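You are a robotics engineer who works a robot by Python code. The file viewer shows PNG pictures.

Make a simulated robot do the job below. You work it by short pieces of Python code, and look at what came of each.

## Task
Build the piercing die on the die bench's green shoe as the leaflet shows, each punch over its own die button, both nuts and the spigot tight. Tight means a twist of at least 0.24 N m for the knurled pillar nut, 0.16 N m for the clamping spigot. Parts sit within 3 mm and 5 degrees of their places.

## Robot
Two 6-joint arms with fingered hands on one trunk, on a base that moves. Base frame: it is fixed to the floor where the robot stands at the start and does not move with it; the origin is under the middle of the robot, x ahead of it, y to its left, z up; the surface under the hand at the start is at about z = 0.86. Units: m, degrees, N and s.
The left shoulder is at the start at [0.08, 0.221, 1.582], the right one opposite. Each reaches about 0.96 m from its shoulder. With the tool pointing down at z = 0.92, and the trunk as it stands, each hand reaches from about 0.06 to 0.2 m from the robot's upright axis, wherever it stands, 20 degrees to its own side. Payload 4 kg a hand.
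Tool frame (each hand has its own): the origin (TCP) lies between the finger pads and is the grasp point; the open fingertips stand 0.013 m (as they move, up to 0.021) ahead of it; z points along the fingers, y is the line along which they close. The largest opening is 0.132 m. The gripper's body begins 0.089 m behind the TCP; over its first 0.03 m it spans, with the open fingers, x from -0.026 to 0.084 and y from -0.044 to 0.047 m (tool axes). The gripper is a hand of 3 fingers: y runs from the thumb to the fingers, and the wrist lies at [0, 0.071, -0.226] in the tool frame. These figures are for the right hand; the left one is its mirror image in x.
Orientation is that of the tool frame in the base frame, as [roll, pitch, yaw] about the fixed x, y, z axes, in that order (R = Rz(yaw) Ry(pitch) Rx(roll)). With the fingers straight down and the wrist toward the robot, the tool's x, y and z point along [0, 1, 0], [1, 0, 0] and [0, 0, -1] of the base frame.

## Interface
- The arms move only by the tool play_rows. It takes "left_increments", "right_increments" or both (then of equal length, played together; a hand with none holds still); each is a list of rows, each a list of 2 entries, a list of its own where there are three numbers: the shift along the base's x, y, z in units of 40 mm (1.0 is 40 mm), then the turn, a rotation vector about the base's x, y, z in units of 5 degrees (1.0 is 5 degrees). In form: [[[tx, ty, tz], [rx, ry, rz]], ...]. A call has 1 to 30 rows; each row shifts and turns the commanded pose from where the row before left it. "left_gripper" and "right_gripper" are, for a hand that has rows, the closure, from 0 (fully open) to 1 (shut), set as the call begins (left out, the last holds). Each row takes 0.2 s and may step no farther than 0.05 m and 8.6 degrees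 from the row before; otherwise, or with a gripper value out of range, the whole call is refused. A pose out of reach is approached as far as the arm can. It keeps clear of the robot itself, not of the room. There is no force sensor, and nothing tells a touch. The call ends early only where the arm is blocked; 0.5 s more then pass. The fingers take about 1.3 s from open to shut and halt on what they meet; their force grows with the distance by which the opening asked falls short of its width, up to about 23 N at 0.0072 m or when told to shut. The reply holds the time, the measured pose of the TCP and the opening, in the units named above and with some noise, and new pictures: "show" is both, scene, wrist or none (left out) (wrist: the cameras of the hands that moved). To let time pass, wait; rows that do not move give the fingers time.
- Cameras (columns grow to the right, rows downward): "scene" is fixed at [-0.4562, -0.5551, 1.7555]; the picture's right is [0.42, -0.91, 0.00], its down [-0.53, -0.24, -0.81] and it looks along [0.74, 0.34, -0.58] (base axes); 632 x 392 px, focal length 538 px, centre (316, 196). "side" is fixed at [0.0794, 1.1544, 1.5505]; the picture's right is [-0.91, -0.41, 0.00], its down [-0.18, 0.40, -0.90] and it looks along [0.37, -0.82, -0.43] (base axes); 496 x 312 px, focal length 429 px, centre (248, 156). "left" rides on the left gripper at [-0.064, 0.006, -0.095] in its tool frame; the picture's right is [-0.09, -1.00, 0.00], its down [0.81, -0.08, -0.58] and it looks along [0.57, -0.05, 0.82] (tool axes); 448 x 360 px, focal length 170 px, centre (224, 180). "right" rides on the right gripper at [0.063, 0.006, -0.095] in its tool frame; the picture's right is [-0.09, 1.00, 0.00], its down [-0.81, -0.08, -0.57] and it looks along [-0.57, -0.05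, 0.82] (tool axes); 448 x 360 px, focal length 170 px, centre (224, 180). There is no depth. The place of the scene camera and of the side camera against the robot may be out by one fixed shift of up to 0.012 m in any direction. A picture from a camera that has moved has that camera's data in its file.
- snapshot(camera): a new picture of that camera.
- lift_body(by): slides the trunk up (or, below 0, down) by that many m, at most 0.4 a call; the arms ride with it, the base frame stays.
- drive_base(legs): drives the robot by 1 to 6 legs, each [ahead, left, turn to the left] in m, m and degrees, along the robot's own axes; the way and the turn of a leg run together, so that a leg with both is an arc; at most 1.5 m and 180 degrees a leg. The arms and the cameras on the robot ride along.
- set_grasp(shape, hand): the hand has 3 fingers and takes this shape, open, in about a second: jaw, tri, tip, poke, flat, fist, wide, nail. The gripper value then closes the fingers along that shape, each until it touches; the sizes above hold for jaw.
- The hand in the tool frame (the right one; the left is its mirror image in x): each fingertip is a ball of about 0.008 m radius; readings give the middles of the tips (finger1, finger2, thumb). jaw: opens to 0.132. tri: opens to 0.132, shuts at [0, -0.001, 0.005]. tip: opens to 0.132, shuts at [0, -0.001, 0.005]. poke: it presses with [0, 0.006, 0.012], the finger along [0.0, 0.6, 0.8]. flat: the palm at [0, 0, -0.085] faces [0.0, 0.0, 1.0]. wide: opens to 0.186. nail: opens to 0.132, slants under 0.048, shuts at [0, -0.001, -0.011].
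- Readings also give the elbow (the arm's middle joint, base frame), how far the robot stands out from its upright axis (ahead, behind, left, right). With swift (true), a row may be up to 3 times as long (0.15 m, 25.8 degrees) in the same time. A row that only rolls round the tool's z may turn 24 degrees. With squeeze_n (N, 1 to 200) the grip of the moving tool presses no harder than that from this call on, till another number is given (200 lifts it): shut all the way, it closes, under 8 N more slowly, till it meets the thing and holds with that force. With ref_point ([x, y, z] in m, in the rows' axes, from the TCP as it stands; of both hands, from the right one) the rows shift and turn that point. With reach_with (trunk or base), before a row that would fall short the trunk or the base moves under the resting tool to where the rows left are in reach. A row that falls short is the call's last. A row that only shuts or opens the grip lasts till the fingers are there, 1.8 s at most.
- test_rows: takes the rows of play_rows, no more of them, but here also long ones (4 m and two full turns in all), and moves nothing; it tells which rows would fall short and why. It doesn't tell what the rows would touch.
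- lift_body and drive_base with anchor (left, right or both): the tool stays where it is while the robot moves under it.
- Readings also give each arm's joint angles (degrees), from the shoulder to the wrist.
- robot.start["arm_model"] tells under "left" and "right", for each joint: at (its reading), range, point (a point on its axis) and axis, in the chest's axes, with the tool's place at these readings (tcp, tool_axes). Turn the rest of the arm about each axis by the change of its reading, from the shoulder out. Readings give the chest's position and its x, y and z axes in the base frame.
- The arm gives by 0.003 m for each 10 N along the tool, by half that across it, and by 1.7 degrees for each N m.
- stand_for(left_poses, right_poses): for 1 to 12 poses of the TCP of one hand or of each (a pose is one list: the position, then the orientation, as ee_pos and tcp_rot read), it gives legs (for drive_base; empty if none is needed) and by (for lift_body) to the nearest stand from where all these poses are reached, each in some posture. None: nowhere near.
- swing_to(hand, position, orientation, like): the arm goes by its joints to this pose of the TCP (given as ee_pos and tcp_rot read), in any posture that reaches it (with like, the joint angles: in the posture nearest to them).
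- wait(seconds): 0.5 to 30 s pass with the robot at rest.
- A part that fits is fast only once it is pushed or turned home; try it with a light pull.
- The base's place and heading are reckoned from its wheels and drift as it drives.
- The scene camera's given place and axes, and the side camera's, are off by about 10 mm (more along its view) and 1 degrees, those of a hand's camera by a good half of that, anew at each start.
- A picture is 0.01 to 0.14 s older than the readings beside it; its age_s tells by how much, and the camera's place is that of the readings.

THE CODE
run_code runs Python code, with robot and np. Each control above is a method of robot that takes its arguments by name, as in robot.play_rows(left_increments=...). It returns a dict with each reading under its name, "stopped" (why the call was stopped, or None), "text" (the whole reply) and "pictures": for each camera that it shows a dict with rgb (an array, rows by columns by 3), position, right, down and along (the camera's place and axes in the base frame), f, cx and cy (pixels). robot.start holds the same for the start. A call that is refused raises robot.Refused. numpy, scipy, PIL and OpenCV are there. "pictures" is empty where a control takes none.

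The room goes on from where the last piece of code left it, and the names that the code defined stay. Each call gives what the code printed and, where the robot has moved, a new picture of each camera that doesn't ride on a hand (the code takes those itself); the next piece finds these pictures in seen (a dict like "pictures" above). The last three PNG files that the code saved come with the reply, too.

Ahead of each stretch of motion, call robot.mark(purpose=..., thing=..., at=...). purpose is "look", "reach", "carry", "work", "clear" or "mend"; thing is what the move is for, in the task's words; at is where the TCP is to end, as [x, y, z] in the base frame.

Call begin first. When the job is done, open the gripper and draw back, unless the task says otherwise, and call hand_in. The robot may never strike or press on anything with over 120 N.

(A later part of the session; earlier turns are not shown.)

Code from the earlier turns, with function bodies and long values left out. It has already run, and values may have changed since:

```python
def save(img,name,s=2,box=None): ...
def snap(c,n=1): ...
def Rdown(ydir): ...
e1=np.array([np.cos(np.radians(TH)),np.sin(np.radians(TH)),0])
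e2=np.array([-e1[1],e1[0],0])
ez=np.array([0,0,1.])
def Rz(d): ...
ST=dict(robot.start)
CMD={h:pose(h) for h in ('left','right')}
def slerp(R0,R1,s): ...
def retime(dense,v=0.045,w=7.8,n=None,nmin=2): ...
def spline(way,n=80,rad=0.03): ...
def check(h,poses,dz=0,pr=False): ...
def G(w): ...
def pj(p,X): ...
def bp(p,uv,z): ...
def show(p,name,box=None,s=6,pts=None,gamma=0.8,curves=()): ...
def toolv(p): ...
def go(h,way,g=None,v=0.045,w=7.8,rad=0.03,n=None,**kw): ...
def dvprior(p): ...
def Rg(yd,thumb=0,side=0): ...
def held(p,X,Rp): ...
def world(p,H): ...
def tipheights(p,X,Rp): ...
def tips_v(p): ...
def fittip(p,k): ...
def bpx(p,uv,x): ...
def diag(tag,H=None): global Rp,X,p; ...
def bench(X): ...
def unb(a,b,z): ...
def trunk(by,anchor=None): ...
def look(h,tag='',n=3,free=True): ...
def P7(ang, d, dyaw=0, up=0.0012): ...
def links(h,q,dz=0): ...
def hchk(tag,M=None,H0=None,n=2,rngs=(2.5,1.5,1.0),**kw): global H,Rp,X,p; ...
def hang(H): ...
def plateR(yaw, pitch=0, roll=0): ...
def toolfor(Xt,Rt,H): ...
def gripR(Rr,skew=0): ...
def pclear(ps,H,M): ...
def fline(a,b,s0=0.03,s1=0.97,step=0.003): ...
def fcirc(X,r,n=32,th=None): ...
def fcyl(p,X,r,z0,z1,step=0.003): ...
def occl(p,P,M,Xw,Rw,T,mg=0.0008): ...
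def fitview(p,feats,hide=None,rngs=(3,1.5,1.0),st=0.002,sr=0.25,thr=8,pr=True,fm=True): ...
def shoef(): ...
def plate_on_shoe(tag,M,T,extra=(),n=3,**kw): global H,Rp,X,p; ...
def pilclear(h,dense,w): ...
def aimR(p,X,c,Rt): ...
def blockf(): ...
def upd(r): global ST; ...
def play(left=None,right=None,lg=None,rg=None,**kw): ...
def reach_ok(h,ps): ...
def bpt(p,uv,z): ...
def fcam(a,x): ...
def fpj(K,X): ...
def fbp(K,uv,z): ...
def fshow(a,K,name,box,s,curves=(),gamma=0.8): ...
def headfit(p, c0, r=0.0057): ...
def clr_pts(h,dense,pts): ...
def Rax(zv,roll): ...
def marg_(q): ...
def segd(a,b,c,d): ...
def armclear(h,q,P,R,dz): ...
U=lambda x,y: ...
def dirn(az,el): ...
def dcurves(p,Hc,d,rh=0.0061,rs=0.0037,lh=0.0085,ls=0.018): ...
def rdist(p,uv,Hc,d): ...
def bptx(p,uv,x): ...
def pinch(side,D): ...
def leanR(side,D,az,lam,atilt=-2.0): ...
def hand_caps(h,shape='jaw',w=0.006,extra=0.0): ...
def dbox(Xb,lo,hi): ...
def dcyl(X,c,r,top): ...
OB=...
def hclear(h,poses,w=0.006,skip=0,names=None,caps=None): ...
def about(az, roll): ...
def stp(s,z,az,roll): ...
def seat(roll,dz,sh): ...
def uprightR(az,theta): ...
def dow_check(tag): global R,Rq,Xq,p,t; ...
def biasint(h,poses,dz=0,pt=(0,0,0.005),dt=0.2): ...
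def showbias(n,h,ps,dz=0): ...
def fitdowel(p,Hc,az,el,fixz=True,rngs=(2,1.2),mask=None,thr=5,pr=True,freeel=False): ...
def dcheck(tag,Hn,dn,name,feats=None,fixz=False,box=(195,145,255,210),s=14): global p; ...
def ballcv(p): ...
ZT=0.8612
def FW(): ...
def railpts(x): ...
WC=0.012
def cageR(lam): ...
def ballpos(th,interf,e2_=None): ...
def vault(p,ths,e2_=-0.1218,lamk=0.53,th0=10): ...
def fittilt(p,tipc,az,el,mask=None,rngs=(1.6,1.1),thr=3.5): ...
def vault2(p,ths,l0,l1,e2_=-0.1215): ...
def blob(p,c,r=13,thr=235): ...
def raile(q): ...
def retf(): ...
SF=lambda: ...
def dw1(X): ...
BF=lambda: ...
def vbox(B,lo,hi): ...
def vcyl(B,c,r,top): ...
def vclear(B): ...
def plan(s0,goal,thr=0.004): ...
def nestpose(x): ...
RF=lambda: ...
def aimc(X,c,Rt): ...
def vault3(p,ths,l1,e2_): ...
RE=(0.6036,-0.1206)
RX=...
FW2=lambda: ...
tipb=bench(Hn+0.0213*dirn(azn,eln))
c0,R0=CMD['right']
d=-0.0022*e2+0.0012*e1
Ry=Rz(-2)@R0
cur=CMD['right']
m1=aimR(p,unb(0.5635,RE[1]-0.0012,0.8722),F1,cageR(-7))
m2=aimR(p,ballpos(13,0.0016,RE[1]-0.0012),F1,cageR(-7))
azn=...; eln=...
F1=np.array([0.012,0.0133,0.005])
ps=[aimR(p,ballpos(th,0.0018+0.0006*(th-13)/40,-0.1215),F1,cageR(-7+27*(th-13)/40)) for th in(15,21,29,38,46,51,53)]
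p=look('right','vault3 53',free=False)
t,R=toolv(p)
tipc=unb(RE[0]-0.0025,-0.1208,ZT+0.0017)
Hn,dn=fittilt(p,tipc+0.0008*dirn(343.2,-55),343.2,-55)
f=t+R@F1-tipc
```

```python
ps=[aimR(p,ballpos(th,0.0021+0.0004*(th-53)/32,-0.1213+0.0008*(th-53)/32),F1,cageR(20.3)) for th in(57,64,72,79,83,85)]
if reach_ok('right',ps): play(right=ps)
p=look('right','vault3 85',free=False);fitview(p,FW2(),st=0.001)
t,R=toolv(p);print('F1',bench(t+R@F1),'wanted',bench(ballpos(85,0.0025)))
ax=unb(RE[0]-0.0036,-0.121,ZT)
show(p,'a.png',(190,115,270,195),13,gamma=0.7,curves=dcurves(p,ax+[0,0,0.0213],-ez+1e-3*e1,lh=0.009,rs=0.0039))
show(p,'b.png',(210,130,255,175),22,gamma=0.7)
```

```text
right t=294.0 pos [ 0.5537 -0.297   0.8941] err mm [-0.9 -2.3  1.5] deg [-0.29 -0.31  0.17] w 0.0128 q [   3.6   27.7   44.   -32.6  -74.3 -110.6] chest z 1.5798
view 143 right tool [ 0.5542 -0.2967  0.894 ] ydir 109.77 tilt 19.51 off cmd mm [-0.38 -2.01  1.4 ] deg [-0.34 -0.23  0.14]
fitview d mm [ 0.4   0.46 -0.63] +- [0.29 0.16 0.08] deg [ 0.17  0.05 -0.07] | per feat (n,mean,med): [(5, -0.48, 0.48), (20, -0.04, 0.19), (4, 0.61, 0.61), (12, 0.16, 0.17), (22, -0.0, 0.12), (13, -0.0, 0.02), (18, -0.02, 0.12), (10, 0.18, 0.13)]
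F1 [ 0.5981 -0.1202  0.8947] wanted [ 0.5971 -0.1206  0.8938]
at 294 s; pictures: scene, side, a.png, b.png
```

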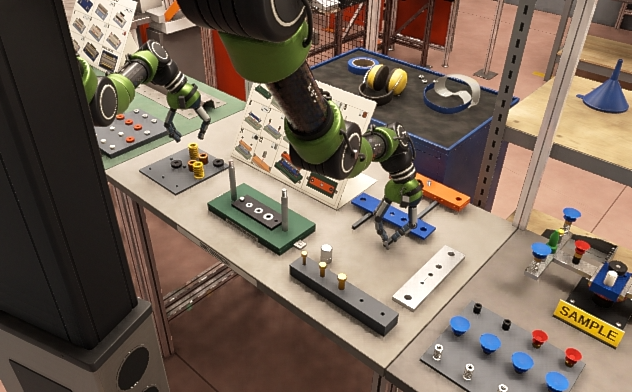

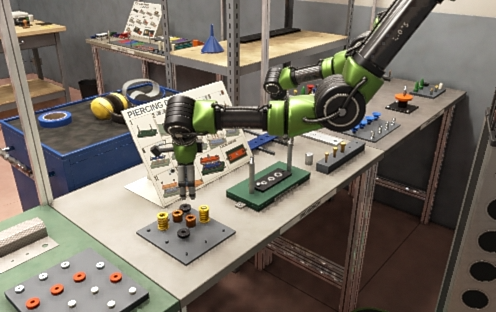

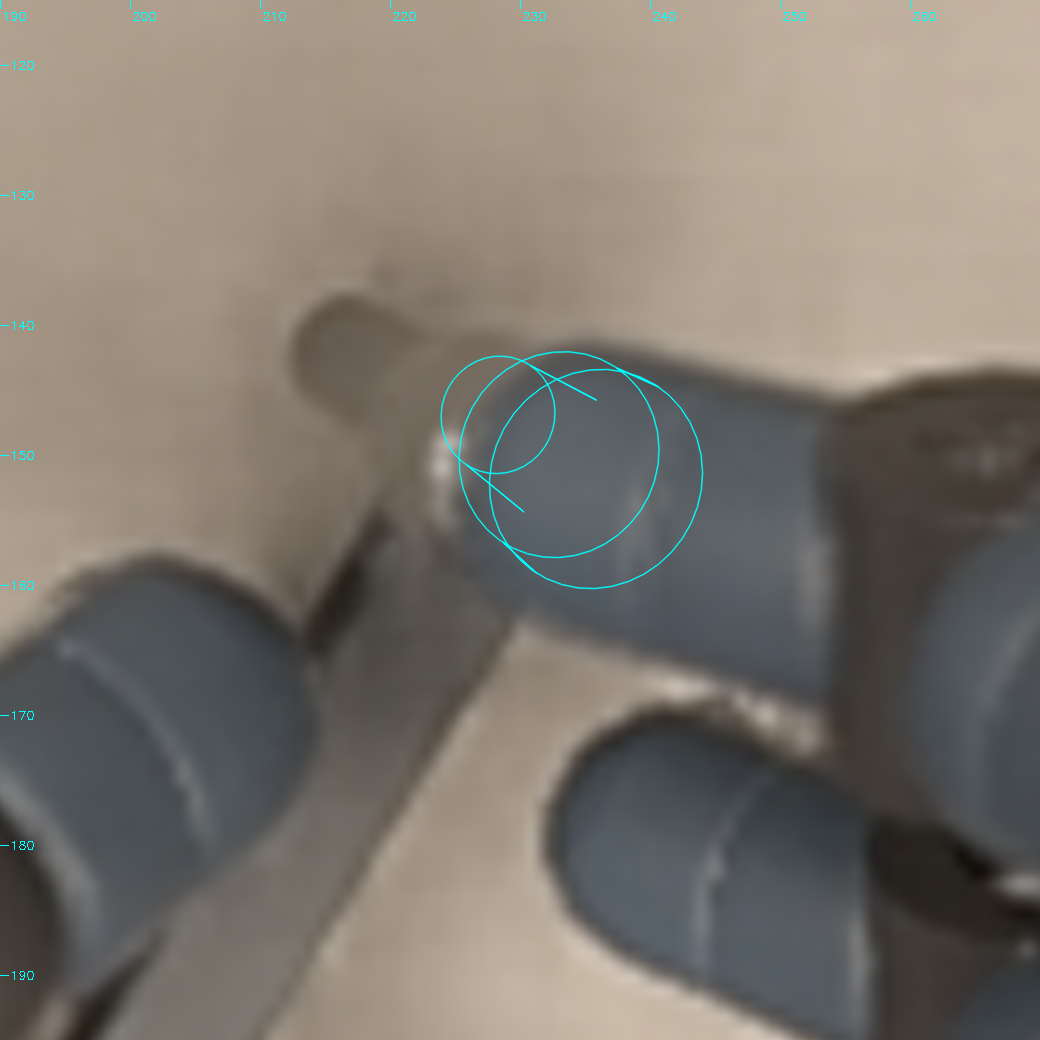

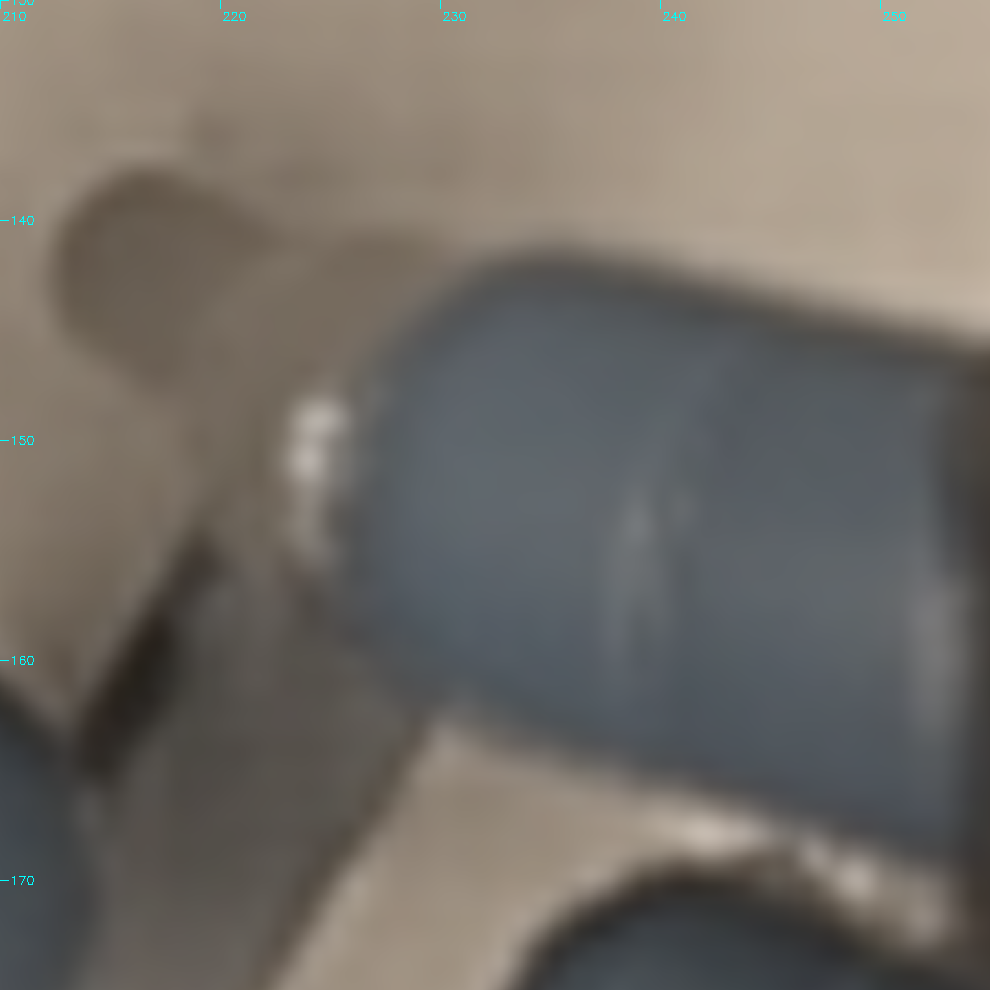

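```python
p=look('right','vault3 after',free=False);fitview(p,FW2(),st=0.001)
print(ST['right_fingertips'],p['st']['right_fingertips'],fittip(p,0))
show(p,'a.png',(170,100,280,200),10,gamma=0.7)
q=snap('scene',6);save(q,'b.png',14,(360,215,420,265))
```

```text
view 144 right tool [ 0.5539 -0.2965  0.893 ] ydir 109.77 tilt 19.44 off cmd mm [-0.63 -1.76  0.4 ] deg [-0.38 -0.29  0.13]
fitview d mm [ 0.87  0.02 -1.65] +- [0.26 0.14 0.07] deg [ 0.12  0.4  -0.01] | per feat (n,mean,med): [(6, 0.56, 0.6), (5, -0.14, 0.46), (19, 0.14, 0.23), (11, 0.1, 0.23), (19, -0.03, 0.11), (12, -0.03, 0.08), (17, -0.03, 0.11), (12, 0.02, 0.1)]
[[0.0118, 0.01, 0.005], [-0.0122, 0.0147, 0.0049], [-0.0004, -0.0149, 0.0042]] [[0.0118, 0.01, 0.005], [-0.0122, 0.0147, 0.0049], [-0.0004, -0.0149, 0.0042]] [0.0106 0.0081]
at 295 s; pictures: a.png, b.png
```

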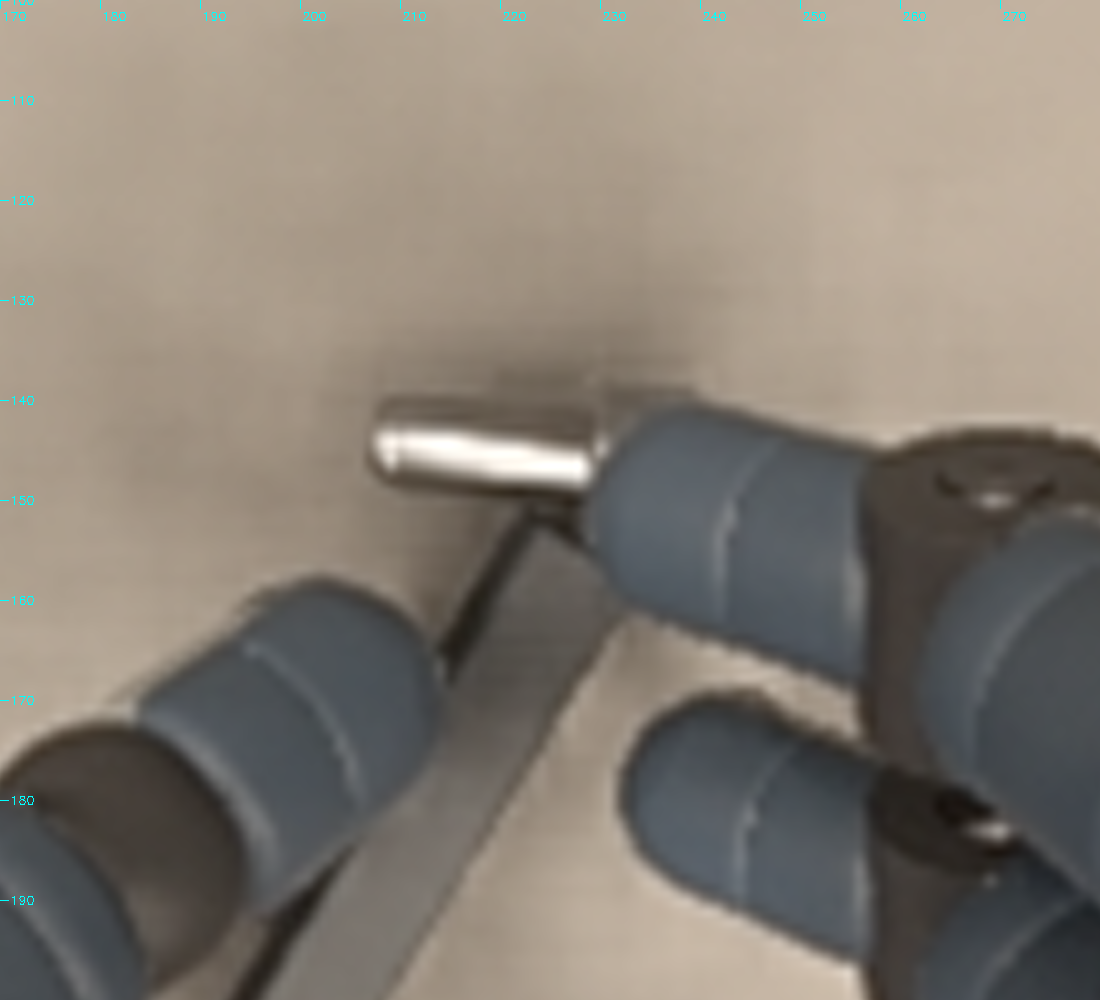

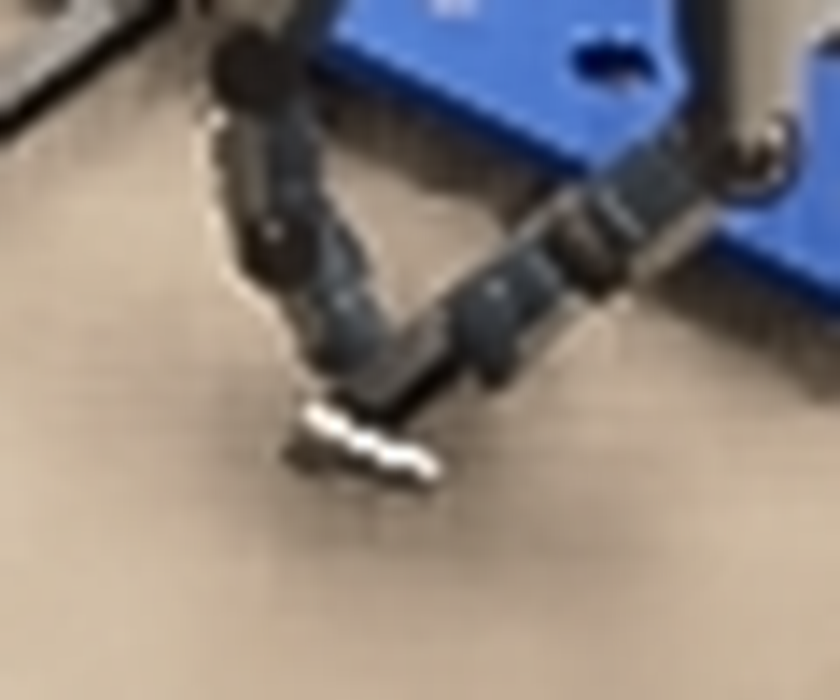

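```python
T0=bp(p,np.array([[207.3,144.5]]),0.8648).reshape(3);U0=bp(p,np.array([[229.5,145.5]]),0.8672).reshape(3)
az0=np.degrees(np.arctan2(*(T0-U0)[[1,0]]))%360;H0=U0-0.0045*dirn(az0,0);H0[2]=0.8677
print(bench(H0),bench(T0),az0,np.linalg.norm(T0-U0))
OB['rail']=lambda X:min(dbox(bench(X),(0.6036,-0.1256,0),(0.92,-0.1156,ZT+0.0106)),dbox(bench(X),(0.604,-0.0256,0),(0.92,-0.0156,ZT+0.0106)))
cH=np.array([-0.0058,0.0002,0.0074])
a0=aimR(p,H0,cH,Rdown(az0+118-360));print(hclear('right',[a0],w=0.018),hclear('right',[a0],w=0.008))
c0,R0=CMD['right']
ps=retime(spline([CMD['right'],(c0+[0,0,0.005],slerp(R0,a0[1],0.15)),(a0[0]+[0,0,0.019],a0[1])],rad=0.01),0.012,7.5)
robot.mark(purpose='mend',thing='headed dowel lying on the bench',at=[float(x) for x in a0[0]])
print(len(ps),check('right',ps))
if reach_ok('right',ps):
    play(right=ps,rg=G(0.018))
    p=look('right','over lying4',free=True);fitview(p,FW2(),st=0.001);t,R=toolv(p);print(bench(t))
    Hn,azn,eln=fitdowel(p,H0,az0,-8,rngs=(2.5,1.5,1.0));print('head in tool',R.T@(Hn-t))
    show(p,'a.png',(190,125,260,195),14,gamma=0.7,curves=dcurves(p,Hn,dirn(azn,eln),lh=0.009,rs=0.0039)+[pj(p,railpts(RX)[[0,1,3,2]])])
```

```text
[ 0.5958 -0.1196  0.8677] [ 0.6065 -0.1392  0.8648] 281.79567054796723 0.01803211639909555
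{'rail': (np.float64(-0.2), 18), 'table': (np.float64(2.4), 36)} {'rail': (np.float64(-4.4), 18), 'table': (np.float64(2.4), 36)}
12 11.12828888061614
right t=298.1 pos [ 0.531  -0.283   0.8954] err mm [-1.6 -2.3 -0.1] deg [-0.54  0.36 -0.38] w 0.0171 q [   1.8   23.4   50.9  -26.5 -104.8  -40.9] chest z 1.5798
view 145 right tool [ 0.5315 -0.2824  0.8956] ydir 39.44 tilt 0.58 off cmd mm [-1.04 -1.7   0.11] deg [-0.55  0.36 -0.34]
fitview d mm [-0.31  0.27 -0.49] +- [0.54 0.73 0.75] deg [ 0.04 -0.15 -0.05] | per feat (n,mean,med): [(50, -0.03, 0.1), (12, -0.07, 0.19), (32, -0.1, 0.15), (1, -1.04, 1.04), (3, 0.21, 0.13)]
[ 0.5902 -0.1166  0.8952]
dowel [ 0.595  -0.1182  0.8677] az 280.2 el -8.0 n 44 med 0.14
head in tool [-0.0046  0.0015  0.0275]
at 298 s; pictures: scene, side, a.png
```

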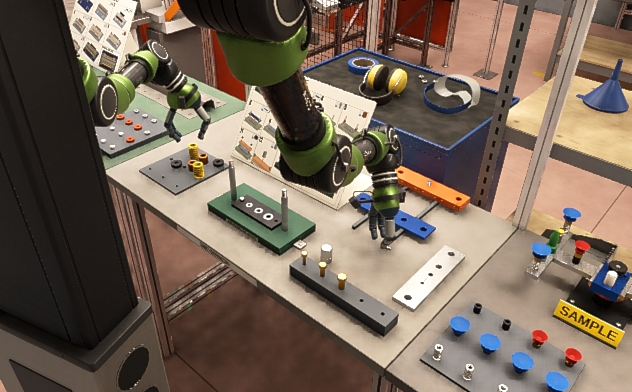

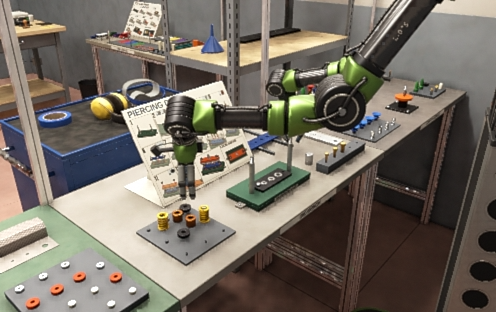

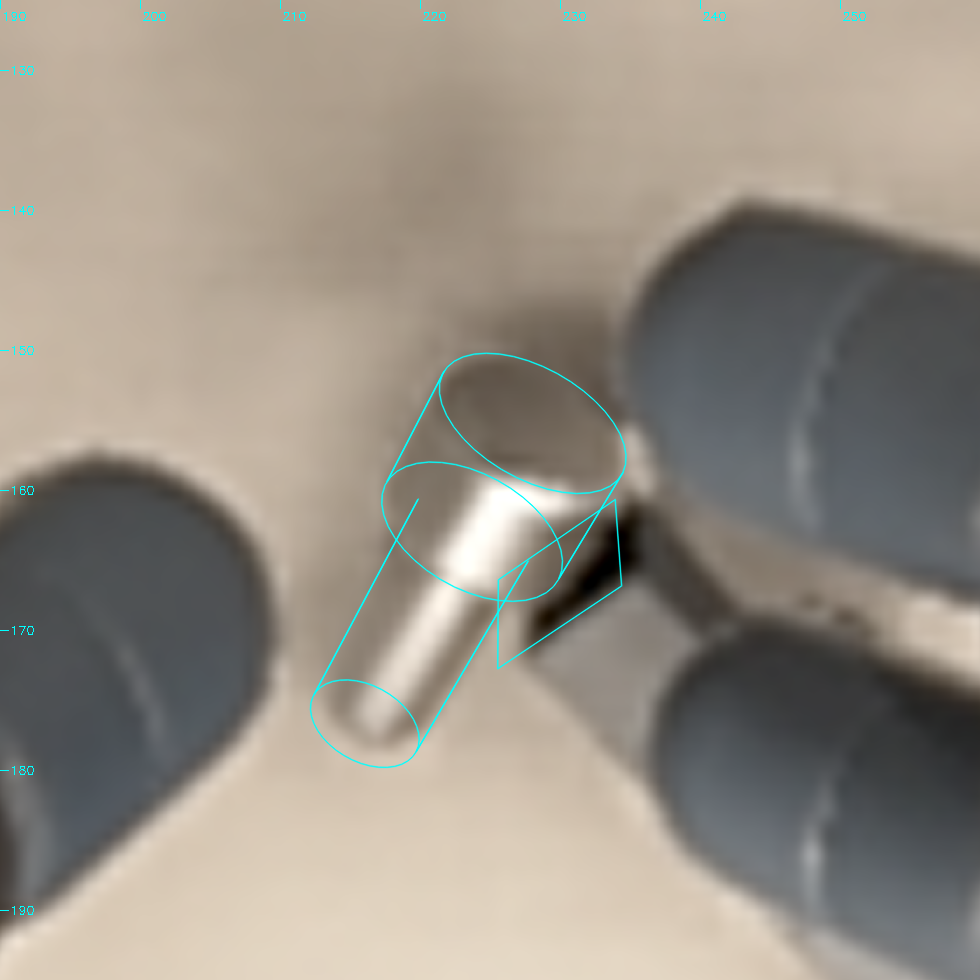

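```python
p['dv']=dvprior(p)
FW3=lambda:FW()[:2]+[fline(unb(0.608,-0.1206+s*0.0048,ZT+0.0106),unb(0.67,-0.1206+s*0.0048,ZT+0.0106)) for s in(1,-1)]+[fline(unb(0.6036,-0.1252,ZT+0.0106),unb(0.6036,-0.116,ZT+0.0106),step=0.001)]+FW()[2:5]
fitview(p,FW3(),st=0.0012);t,R=toolv(p);print(bench(t))
Hn,azn,eln=fitdowel(p,Hn-0.0008*e2,azn,-8,rngs=(2,1.0))
apex=Hn+0.047*dirn(azn,0);F2=np.array([-0.012,0.0168,0.005]);way=[]
for ph,h,l in((0,0.024,0.016),(0,0.020,0.011),(3,0.020,0.0065),(8,0.0195,0.0065),(11,0.017,0.0095),(14,0.013,0.0125),(18,0.010,0.0137),(24,0.0093,0.0138)):
    Hf=apex-0.047*dirn(azn+ph,0);X_=Hf+l*dirn(azn+ph+90,0);X_[2]=ZT+h
    Rt=Rdown(azn+ph+117-360);way.append(aimR(p,X_,F2,Rt));print(ph,np.round(bench(X_),4),hclear('right',[(X_-Rt@F2,Rt)],w=0.017,names=['rail','table']))
```

```text
fitview d mm [-0.24  0.36 -0.46] +- [0.53 0.83 0.87] deg [ 0.03 -0.14 -0.06] | per feat (n,mean,med): [(50, -0.04, 0.09), (12, -0.09, 0.21), (8, -0.04, 0.11), (32, -0.1, 0.14)]
[ 0.5902 -0.1166  0.8952]
dowel [ 0.595  -0.1181  0.8677] az 280.3 el -8.0 n 44 med 0.14
0 [ 0.6093 -0.1108  0.8852] {'rail': (np.float64(6.0), 18), 'table': (np.float64(16.2), 0)}
0 [ 0.6048 -0.1131  0.8812] {'rail': (np.float64(1.6), 18), 'table': (np.float64(12.2), 0)}
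3 [ 0.5985 -0.116   0.8812] {'rail': (np.float64(2.9), 18), 'table': (np.float64(12.2), 0)}
8 [ 0.5947 -0.1178  0.8807] {'rail': (np.float64(4.8), 18), 'table': (np.float64(11.7), 0)}
11 [ 0.5949 -0.1171  0.8782] {'rail': (np.float64(3.1), 18), 'table': (np.float64(9.2), 0)}
14 [ 0.595  -0.1163  0.8742] {'rail': (np.float64(1.2), 18), 'table': (np.float64(5.2), 0)}
18 [ 0.5928 -0.1171  0.8712] {'table': (np.float64(2.2), 0), 'rail': (np.float64(2.3), 19)}
24 [ 0.5885 -0.1197  0.8705] {'table': (np.float64(1.5), 0), 'rail': (np.float64(6.6), 19)}
at 298 s; pictures: none, as the robot has not moved
```

```python
way=[]
for ph,h,l in((0,0.024,0.015),(0,0.021,0.010),(3,0.0205,0.0055),(9,0.020,0.0058),(13,0.017,0.0093),(17,0.013,0.0124),(21,0.010,0.0137),(26,0.0093,0.0138)):
    Hf=apex-0.047*dirn(azn+ph,0);X_=Hf+l*dirn(azn+ph+90,0);X_[2]=ZT+h
    way.append(aimR(p,X_,F2,Rdown(azn+ph+117-360)))
ps=retime(spline([CMD['right']]+way,rad=0.002),0.0045,4);print(len(ps))
if reach_ok('right',ps):
    play(right=ps)
    p=look('right','swept',free=False);fitview(p,FW3(),st=0.0012);t,R=toolv(p);print(bench(t))
    Hg=apex-0.047*dirn(azn+26,0)
    Hn,azn,eln=fitdowel(p,Hg,azn+26,-8,rngs=(2.5,1.5,1.0));print('head in tool',R.T@(Hn-t))
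    show(p,'a.png',(190,140,260,210),14,gamma=0.7,curves=dcurves(p,Hn,dirn(azn,eln),lh=0.009,rs=0.0039))
```

```text
12
right t=301.0 pos [ 0.5141 -0.2953  0.8852] err mm [ 4.  -1.9  9.4] deg [-0.08 -1.26 -0.11] w 0.0171 q [  1.7  15.2  61.4 -35.3 -93.7 -61.9] chest z 1.5797
view 146 right tool [ 0.5142 -0.2949  0.8853] ydir 63.59 tilt 1.33 off cmd mm [ 4.05 -1.47  9.46] deg [-0.09 -1.25 -0.14]
fitview d mm [ 1.25  0.53 -1.16] +- [0.61 0.37 0.56] deg [ 0.04 -0.06 -0.18] | per feat (n,mean,med): [(40, 0.06, 0.12), (4, -0.78, 0.74), (11, 0.13, 0.32), (14, -0.16, 0.25), (25, 0.06, 0.24)]
[ 0.5785 -0.1331  0.8841]
dowel [ 0.5804 -0.1313  0.8677] az 292.0 el -8.0 n 28 med 0.22
head in tool [-0.0013  0.0018  0.0165]
at 301 s; pictures: scene, side, a.png
```

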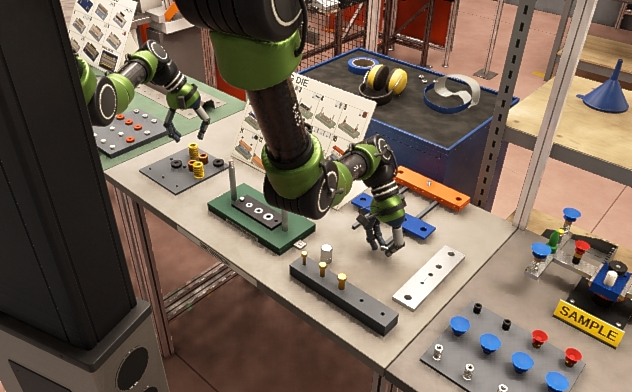

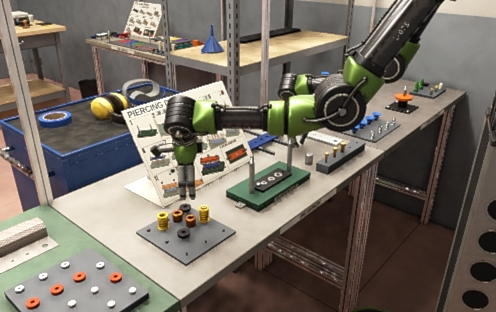

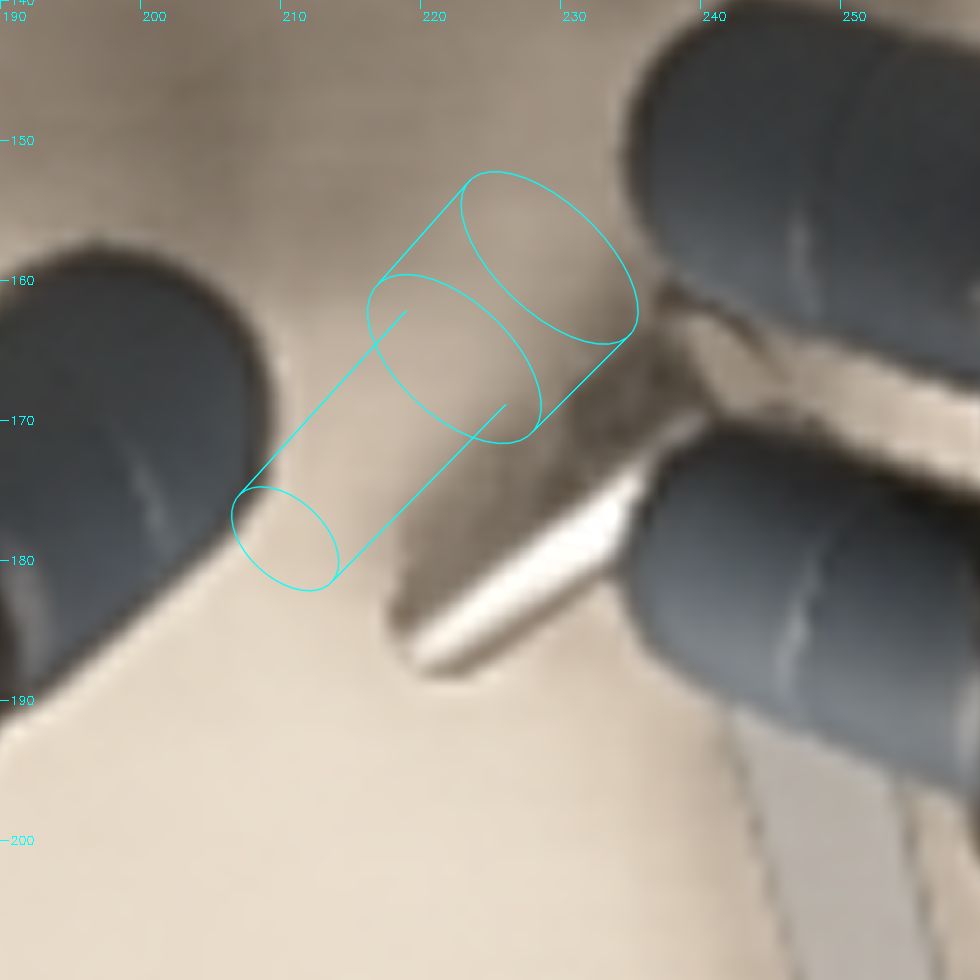

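```python
c0,R0=CMD['right']
play(right=[(c0+np.array([0.003*f,0,0.0175*g]),R0) for f,g in((0.4,0.25),(0.9,0.6),(1,0.9),(1,1))])
p=look('right','off head',free=True);fitview(p,FW3(),st=0.0012);t,R=toolv(p);print(bench(t))
show(p,'a.png',(200,135,270,205),14,gamma=0.7,curves=[pj(p,railpts(RX)[[0,1,3,2]])])
```

```text
right t=302.5 pos [ 0.5119 -0.2957  0.8939] err mm [-1.2 -2.3  0.6] deg [-0.12 -0.   -0.21] w 0.0166 q [  1.6  15.   63.4 -35.5 -96.1 -63.4] chest z 1.5804
view 147 right tool [ 0.513  -0.2953  0.8937] ydir 63.44 tilt 0.41 off cmd mm [-0.17 -1.91  0.42] deg [-0.16 -0.02 -0.28]
fitview d mm [ 1.11  0.3  -0.6 ] +- [0.62 0.4  0.57] deg [-0.   -0.03 -0.23] | per feat (n,mean,med): [(48, 0.06, 0.13), (7, -0.45, 0.58), (11, 0.05, 0.28), (13, -0.23, 0.29), (20, 0.01, 0.22)]
[ 0.5773 -0.1342  0.8932]
at 302 s; pictures: scene, side, a.png
```

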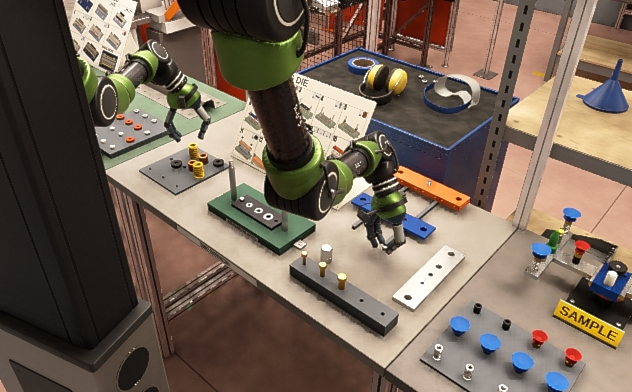

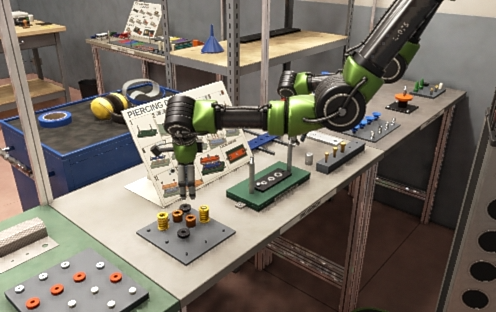

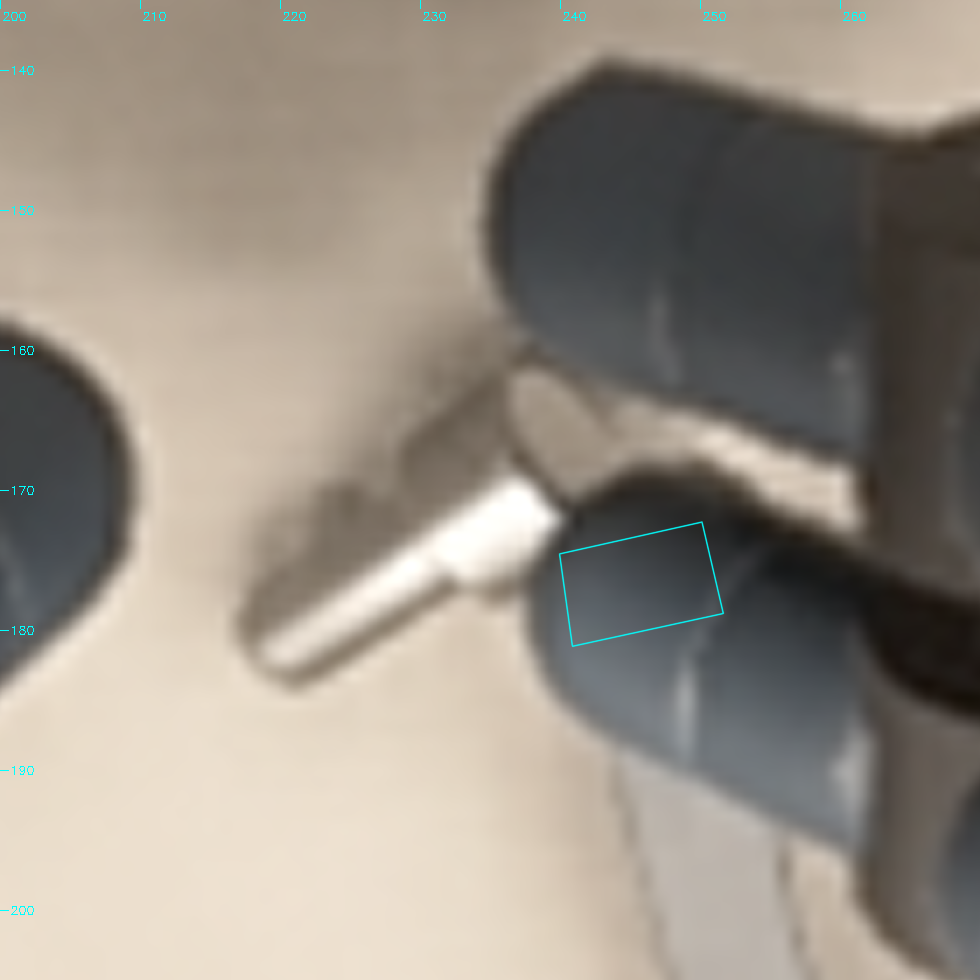

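```python
H0=bp(p,np.array([[236.0,169.5]]),0.8677).reshape(3);T0=bp(p,np.array([[219.8,180.5]]),0.8648).reshape(3)
az0=np.degrees(np.arctan2(*(T0-H0)[[1,0]]))%360
Hn,azn,eln=fitdowel(p,H0,az0,-8,rngs=(1.5,1.0),mask=lambda uv:~((uv[:,0]>238)&(uv[:,1]>167)))
print('tip',bench(Hn+0.0213*dirn(azn,eln)))
show(p,'a.png',(205,150,260,195),18,gamma=0.7,curves=dcurves(p,Hn,dirn(azn,eln),lh=0.009,rs=0.0039))
for dy in(0,8,16):
    R_=Rdown(azn+118+dy-360)
    for w_ in(0.008,0.014):print(dy,w_,hclear('right',[(Hn-R_@np.array([-0.005,0.0002,0.0074]),R_)],w=w_,names=['rail']))
```

```text
dowel [ 0.5932 -0.1266  0.8677] az 281.6 el -8.0 n 37 med 0.09
tip [ 0.6033 -0.1452  0.8647]
0 0.008 {'rail': (np.float64(-8.0), 18)}
0 0.014 {'rail': (np.float64(-8.0), 18)}
8 0.008 {'rail': (np.float64(-8.0), 18)}
8 0.014 {'rail': (np.float64(-8.0), 18)}
16 0.008 {'rail': (np.float64(-7.7), 18)}
16 0.014 {'rail': (np.float64(-7.5), 18)}
at 302 s; pictures: a.png
```

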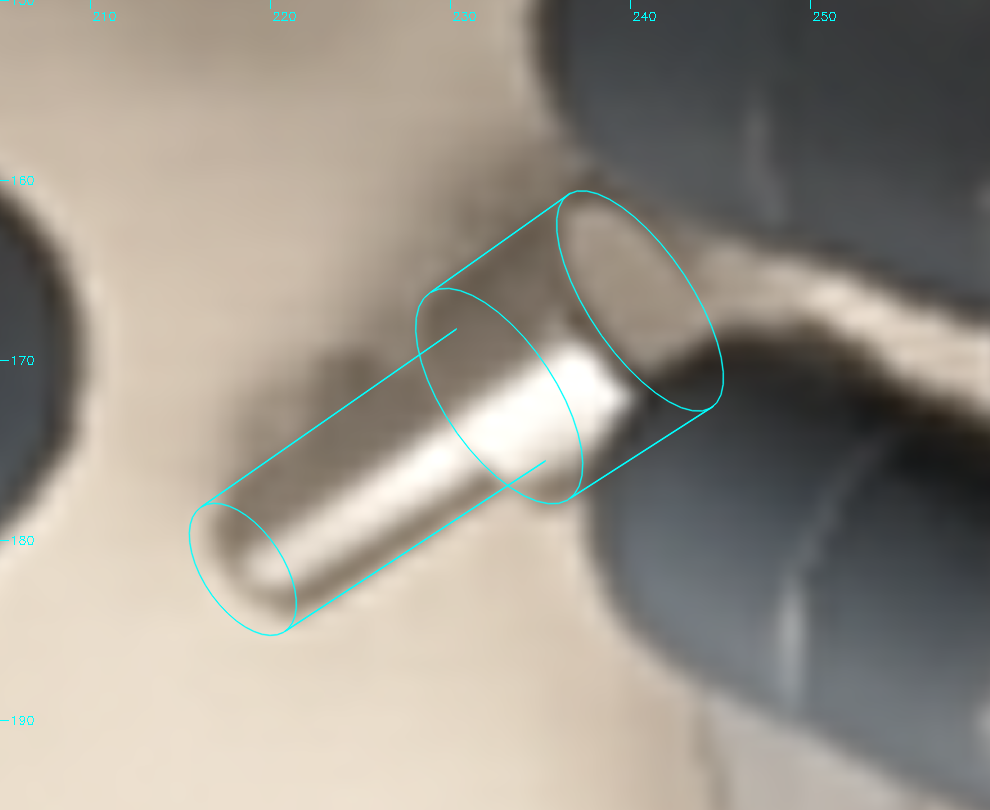

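```python
d0=dirn(azn,0);n0=dirn(azn+90,0);Rq_=Rdown(60)
way=[aimR(p,np.r_[(Hn+s*d0+l*n0)[:2],ZT+h],F2,Rq_) for s,l,h in((-0.017,-0.001,0.022),(-0.0165,-0.001,0.0098),(-0.012,-0.001,0.0096),(0.0,-0.002,0.0096),(0.009,-0.004,0.0096))]
off=toolv(p)[0]-CMD['right'][0]
print([hclear('right',[(a+off,b)],w=0.017,names=['rail']) for a,b in way])
ps=retime(spline([CMD['right']]+way,rad=0.003),0.006,4);print(len(ps))
if reach_ok('right',ps):
    play(right=ps)
    p=look('right','pushed',free=False);fitview(p,FW3(),st=0.0012);t,R=toolv(p);print(bench(t))
    show(p,'a.png',(180,140,280,240),10,gamma=0.7)
```

```text
[{'rail': (np.float64(14.9), 18)}, {'rail': (np.float64(11.4), 19)}, {'rail': (np.float64(8.6), 19)}, {'rail': (np.float64(3.8), 19)}, {'rail': (np.float64(3.7), 20)}]
10
right t=305.2 pos [ 0.5083 -0.3109  0.8747] err mm [-1.4 -2.1 -1.2] deg [-0.42  0.33 -0.1 ] w 0.0166 q [  3.5  16.5  57.8 -35.6 -93.9 -60.2] chest z 1.5804
view 148 right tool [ 0.5085 -0.3111  0.8752] ydir 60.42 tilt 0.41 off cmd mm [-1.14 -2.22 -0.73] deg [-0.39  0.29 -0.08]
fitview d mm [ 0.77 -0.3  -1.  ] +- [0.76 0.47 0.52] deg [ 0.01 -0.14 -0.1 ] | per feat (n,mean,med): [(52, 0.01, 0.11), (13, -0.11, 0.12), (9, -0.05, 0.14), (19, -0.11, 0.24)]
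[ 0.5777 -0.1511  0.8743]
at 305 s; pictures: scene, side, a.png
```

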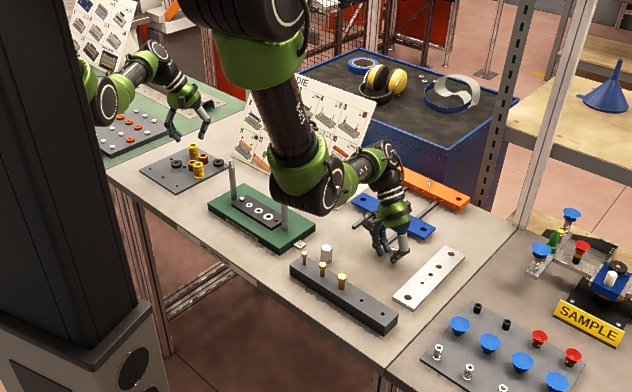

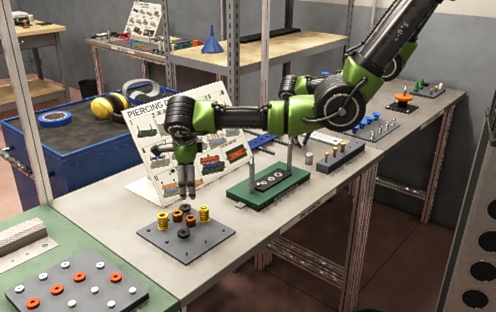

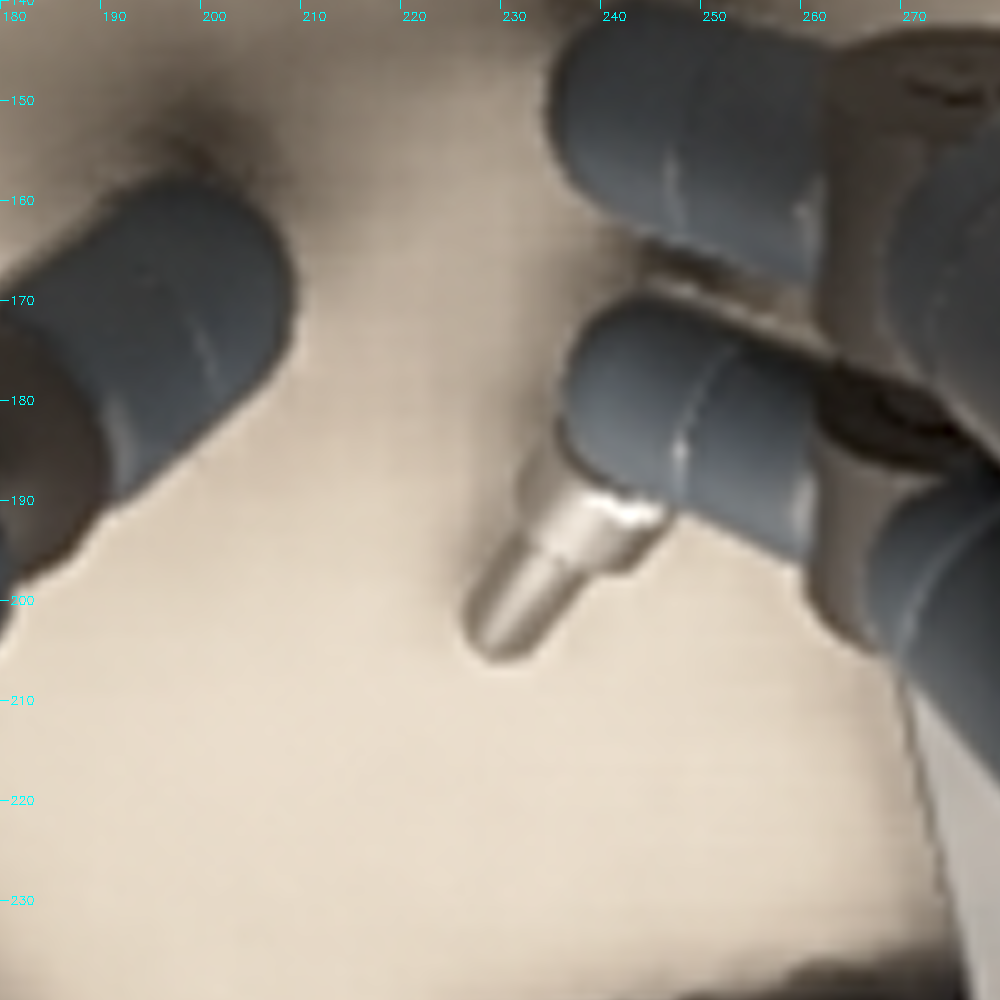

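```python
H0=bp(p,np.array([[239.7,189.]]),0.8677).reshape(3);T0=bp(p,np.array([[230.3,203.]]),0.8648).reshape(3)
az0=np.degrees(np.arctan2(*(T0-H0)[[1,0]]))%360
Hn,azn,eln=fitdowel(p,H0,az0,-8,rngs=(1.5,1.0),mask=lambda uv:~((uv[:,0]>235)&(uv[:,1]<190)))
print('tip',bench(Hn+0.0213*dirn(azn,eln)))
show(p,'b.png',(215,170,265,215),18,gamma=0.7,curves=dcurves(p,Hn,dirn(azn,eln),lh=0.009,rs=0.0039))
cH=np.array([-0.0056,0.0002,0.0074]);R_=Rdown(azn+118-360)
print(hclear('right',[(Hn-R_@cH,R_)],w=0.017,names=['rail']))
```

```text
dowel [ 0.6002 -0.144   0.8677] az 301.3 el -8.0 n 37 med 0.17
tip [ 0.6159 -0.1581  0.8647]
{'rail': (np.float64(-5.6), 19)}
at 305 s; pictures: b.png
```

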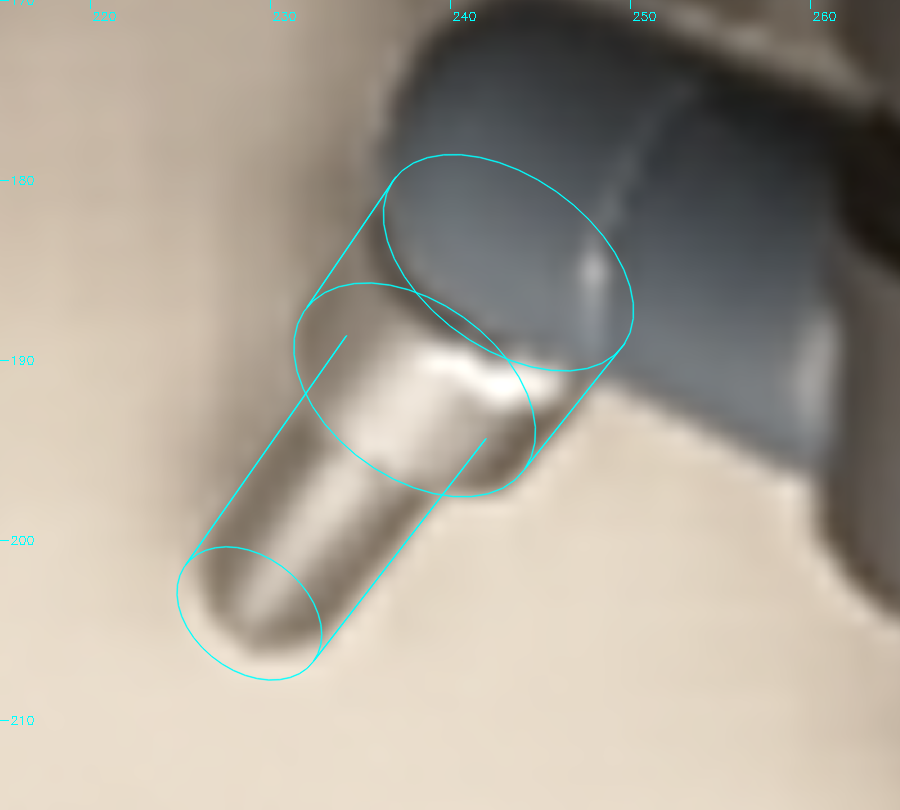

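```python
d0=dirn(azn-6,0);c0,R0=CMD['right']
go('right',[(c0+0.0165*d0,R0)],v=0.006)
p=look('right','pushed2',free=False);fitview(p,FW3(),st=0.0012);t,R=toolv(p);print(bench(t))
Hn,azn,eln=fitdowel(p,Hn+0.016*d0,azn,-8,rngs=(3,2,1.0),mask=lambda uv:~((uv[:,0]>235)&(uv[:,1]<190)))
show(p,'b.png',(215,170,265,215),18,gamma=0.7,curves=dcurves(p,Hn,dirn(azn,eln),lh=0.009,rs=0.0039))
R_=Rdown(azn+118-360);print(hclear('right',[(Hn-R_@cH,R_)],w=0.015,names=['rail']))
```

```text
right t=306.6 pos [ 0.5152 -0.3269  0.8765] err mm [-1.5 -3.1  0.6] deg [-0.42  0.33 -0.1 ] w 0.0166 q [  5.3  18.2  55.4 -36.1 -92.3 -61.2] chest z 1.5804
view 149 right tool [ 0.516  -0.3262  0.8761] ydir 60.40 tilt 0.45 off cmd mm [-0.68 -2.4   0.17] deg [-0.4   0.33 -0.11]
fitview d mm [ 1.87 -0.46 -1.46] +- [0.51 0.47 0.67] deg [ 0.02 -0.05 -0.22] | per feat (n,mean,med): [(54, 0.02, 0.11), (14, -0.27, 0.26), (30, -0.09, 0.22), (10, 0.11, 0.11)]
[ 0.5901 -0.1633  0.8747]
dowel [ 0.6109 -0.1527  0.8677] az 294.8 el -8.0 n 18 med 0.20
{'rail': (np.float64(-2.5), 2)}
at 307 s; pictures: scene, side, b.png
```

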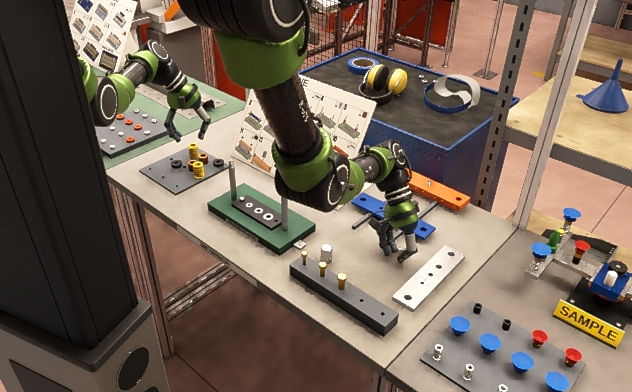

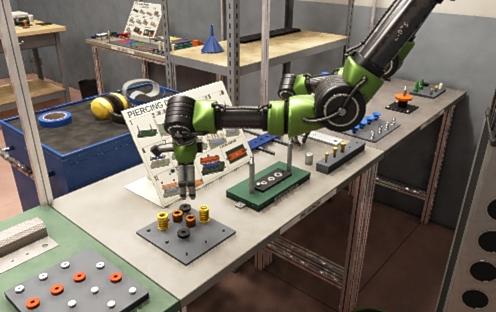

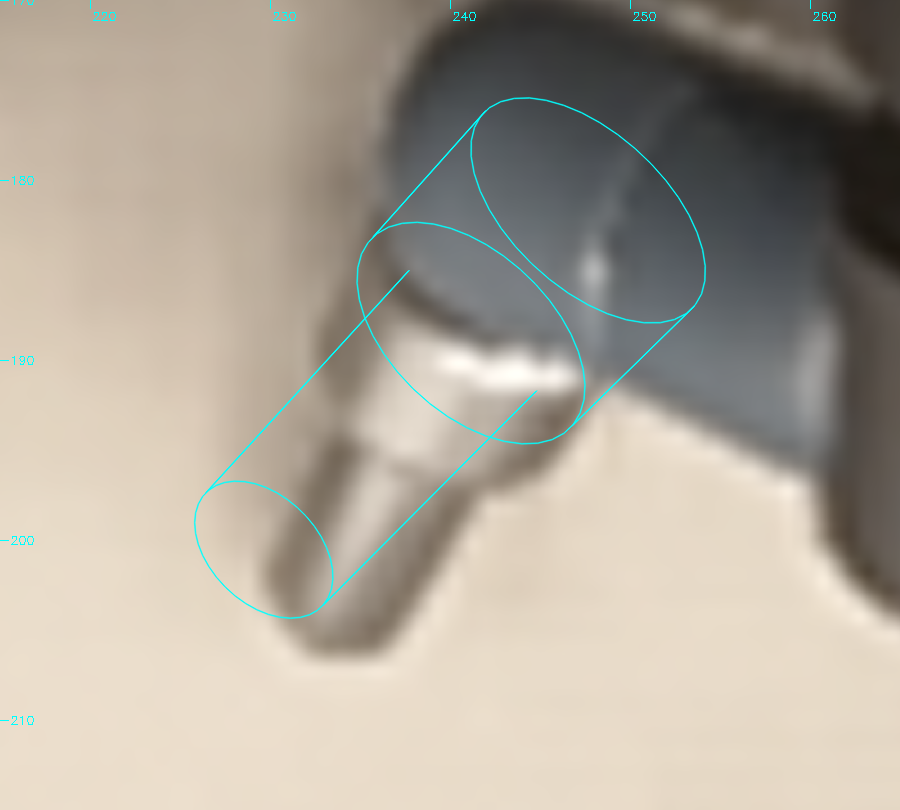

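```python
H0=bp(p,np.array([[240.8,189.]]),0.8677).reshape(3);T0=bp(p,np.array([[234.3,203.3]]),0.8648).reshape(3)
az0=np.degrees(np.arctan2(*(T0-H0)[[1,0]]))%360
Hn,azn,eln=fitdowel(p,H0,az0,-8,rngs=(1.3,1.0),mask=lambda uv:~((uv[:,0]>235)&(uv[:,1]<190)))
show(p,'b.png',(215,170,265,215),18,gamma=0.7,curves=dcurves(p,Hn,dirn(azn,eln),lh=0.009,rs=0.0039))
for dy in(0,8,14):
  for th_ in(0,3):
    R_=Rg(azn+118+dy-360,th_);print(dy,th_,[hclear('right',[(Hn-R_@cH,R_)],w=w_,names=['rail']) for w_ in(0.008,0.014)])
```

```text
dowel [ 0.6126 -0.1554  0.8677] az 308.9 el -8.0 n 32 med 0.12
0 0 [{'rail': (np.float64(4.8), 3)}, {'rail': (np.float64(3.1), 2)}]
0 3 [{'rail': (np.float64(6.0), 3)}, {'rail': (np.float64(3.9), 2)}]
8 0 [{'rail': (np.float64(4.5), 21)}, {'rail': (np.float64(2.5), 21)}]
8 3 [{'rail': (np.float64(5.7), 21)}, {'rail': (np.float64(3.6), 20)}]
14 0 [{'rail': (np.float64(4.1), 21)}, {'rail': (np.float64(2.2), 21)}]
14 3 [{'rail': (np.float64(5.3), 21)}, {'rail': (np.float64(3.1), 20)}]
at 307 s; pictures: b.png
```

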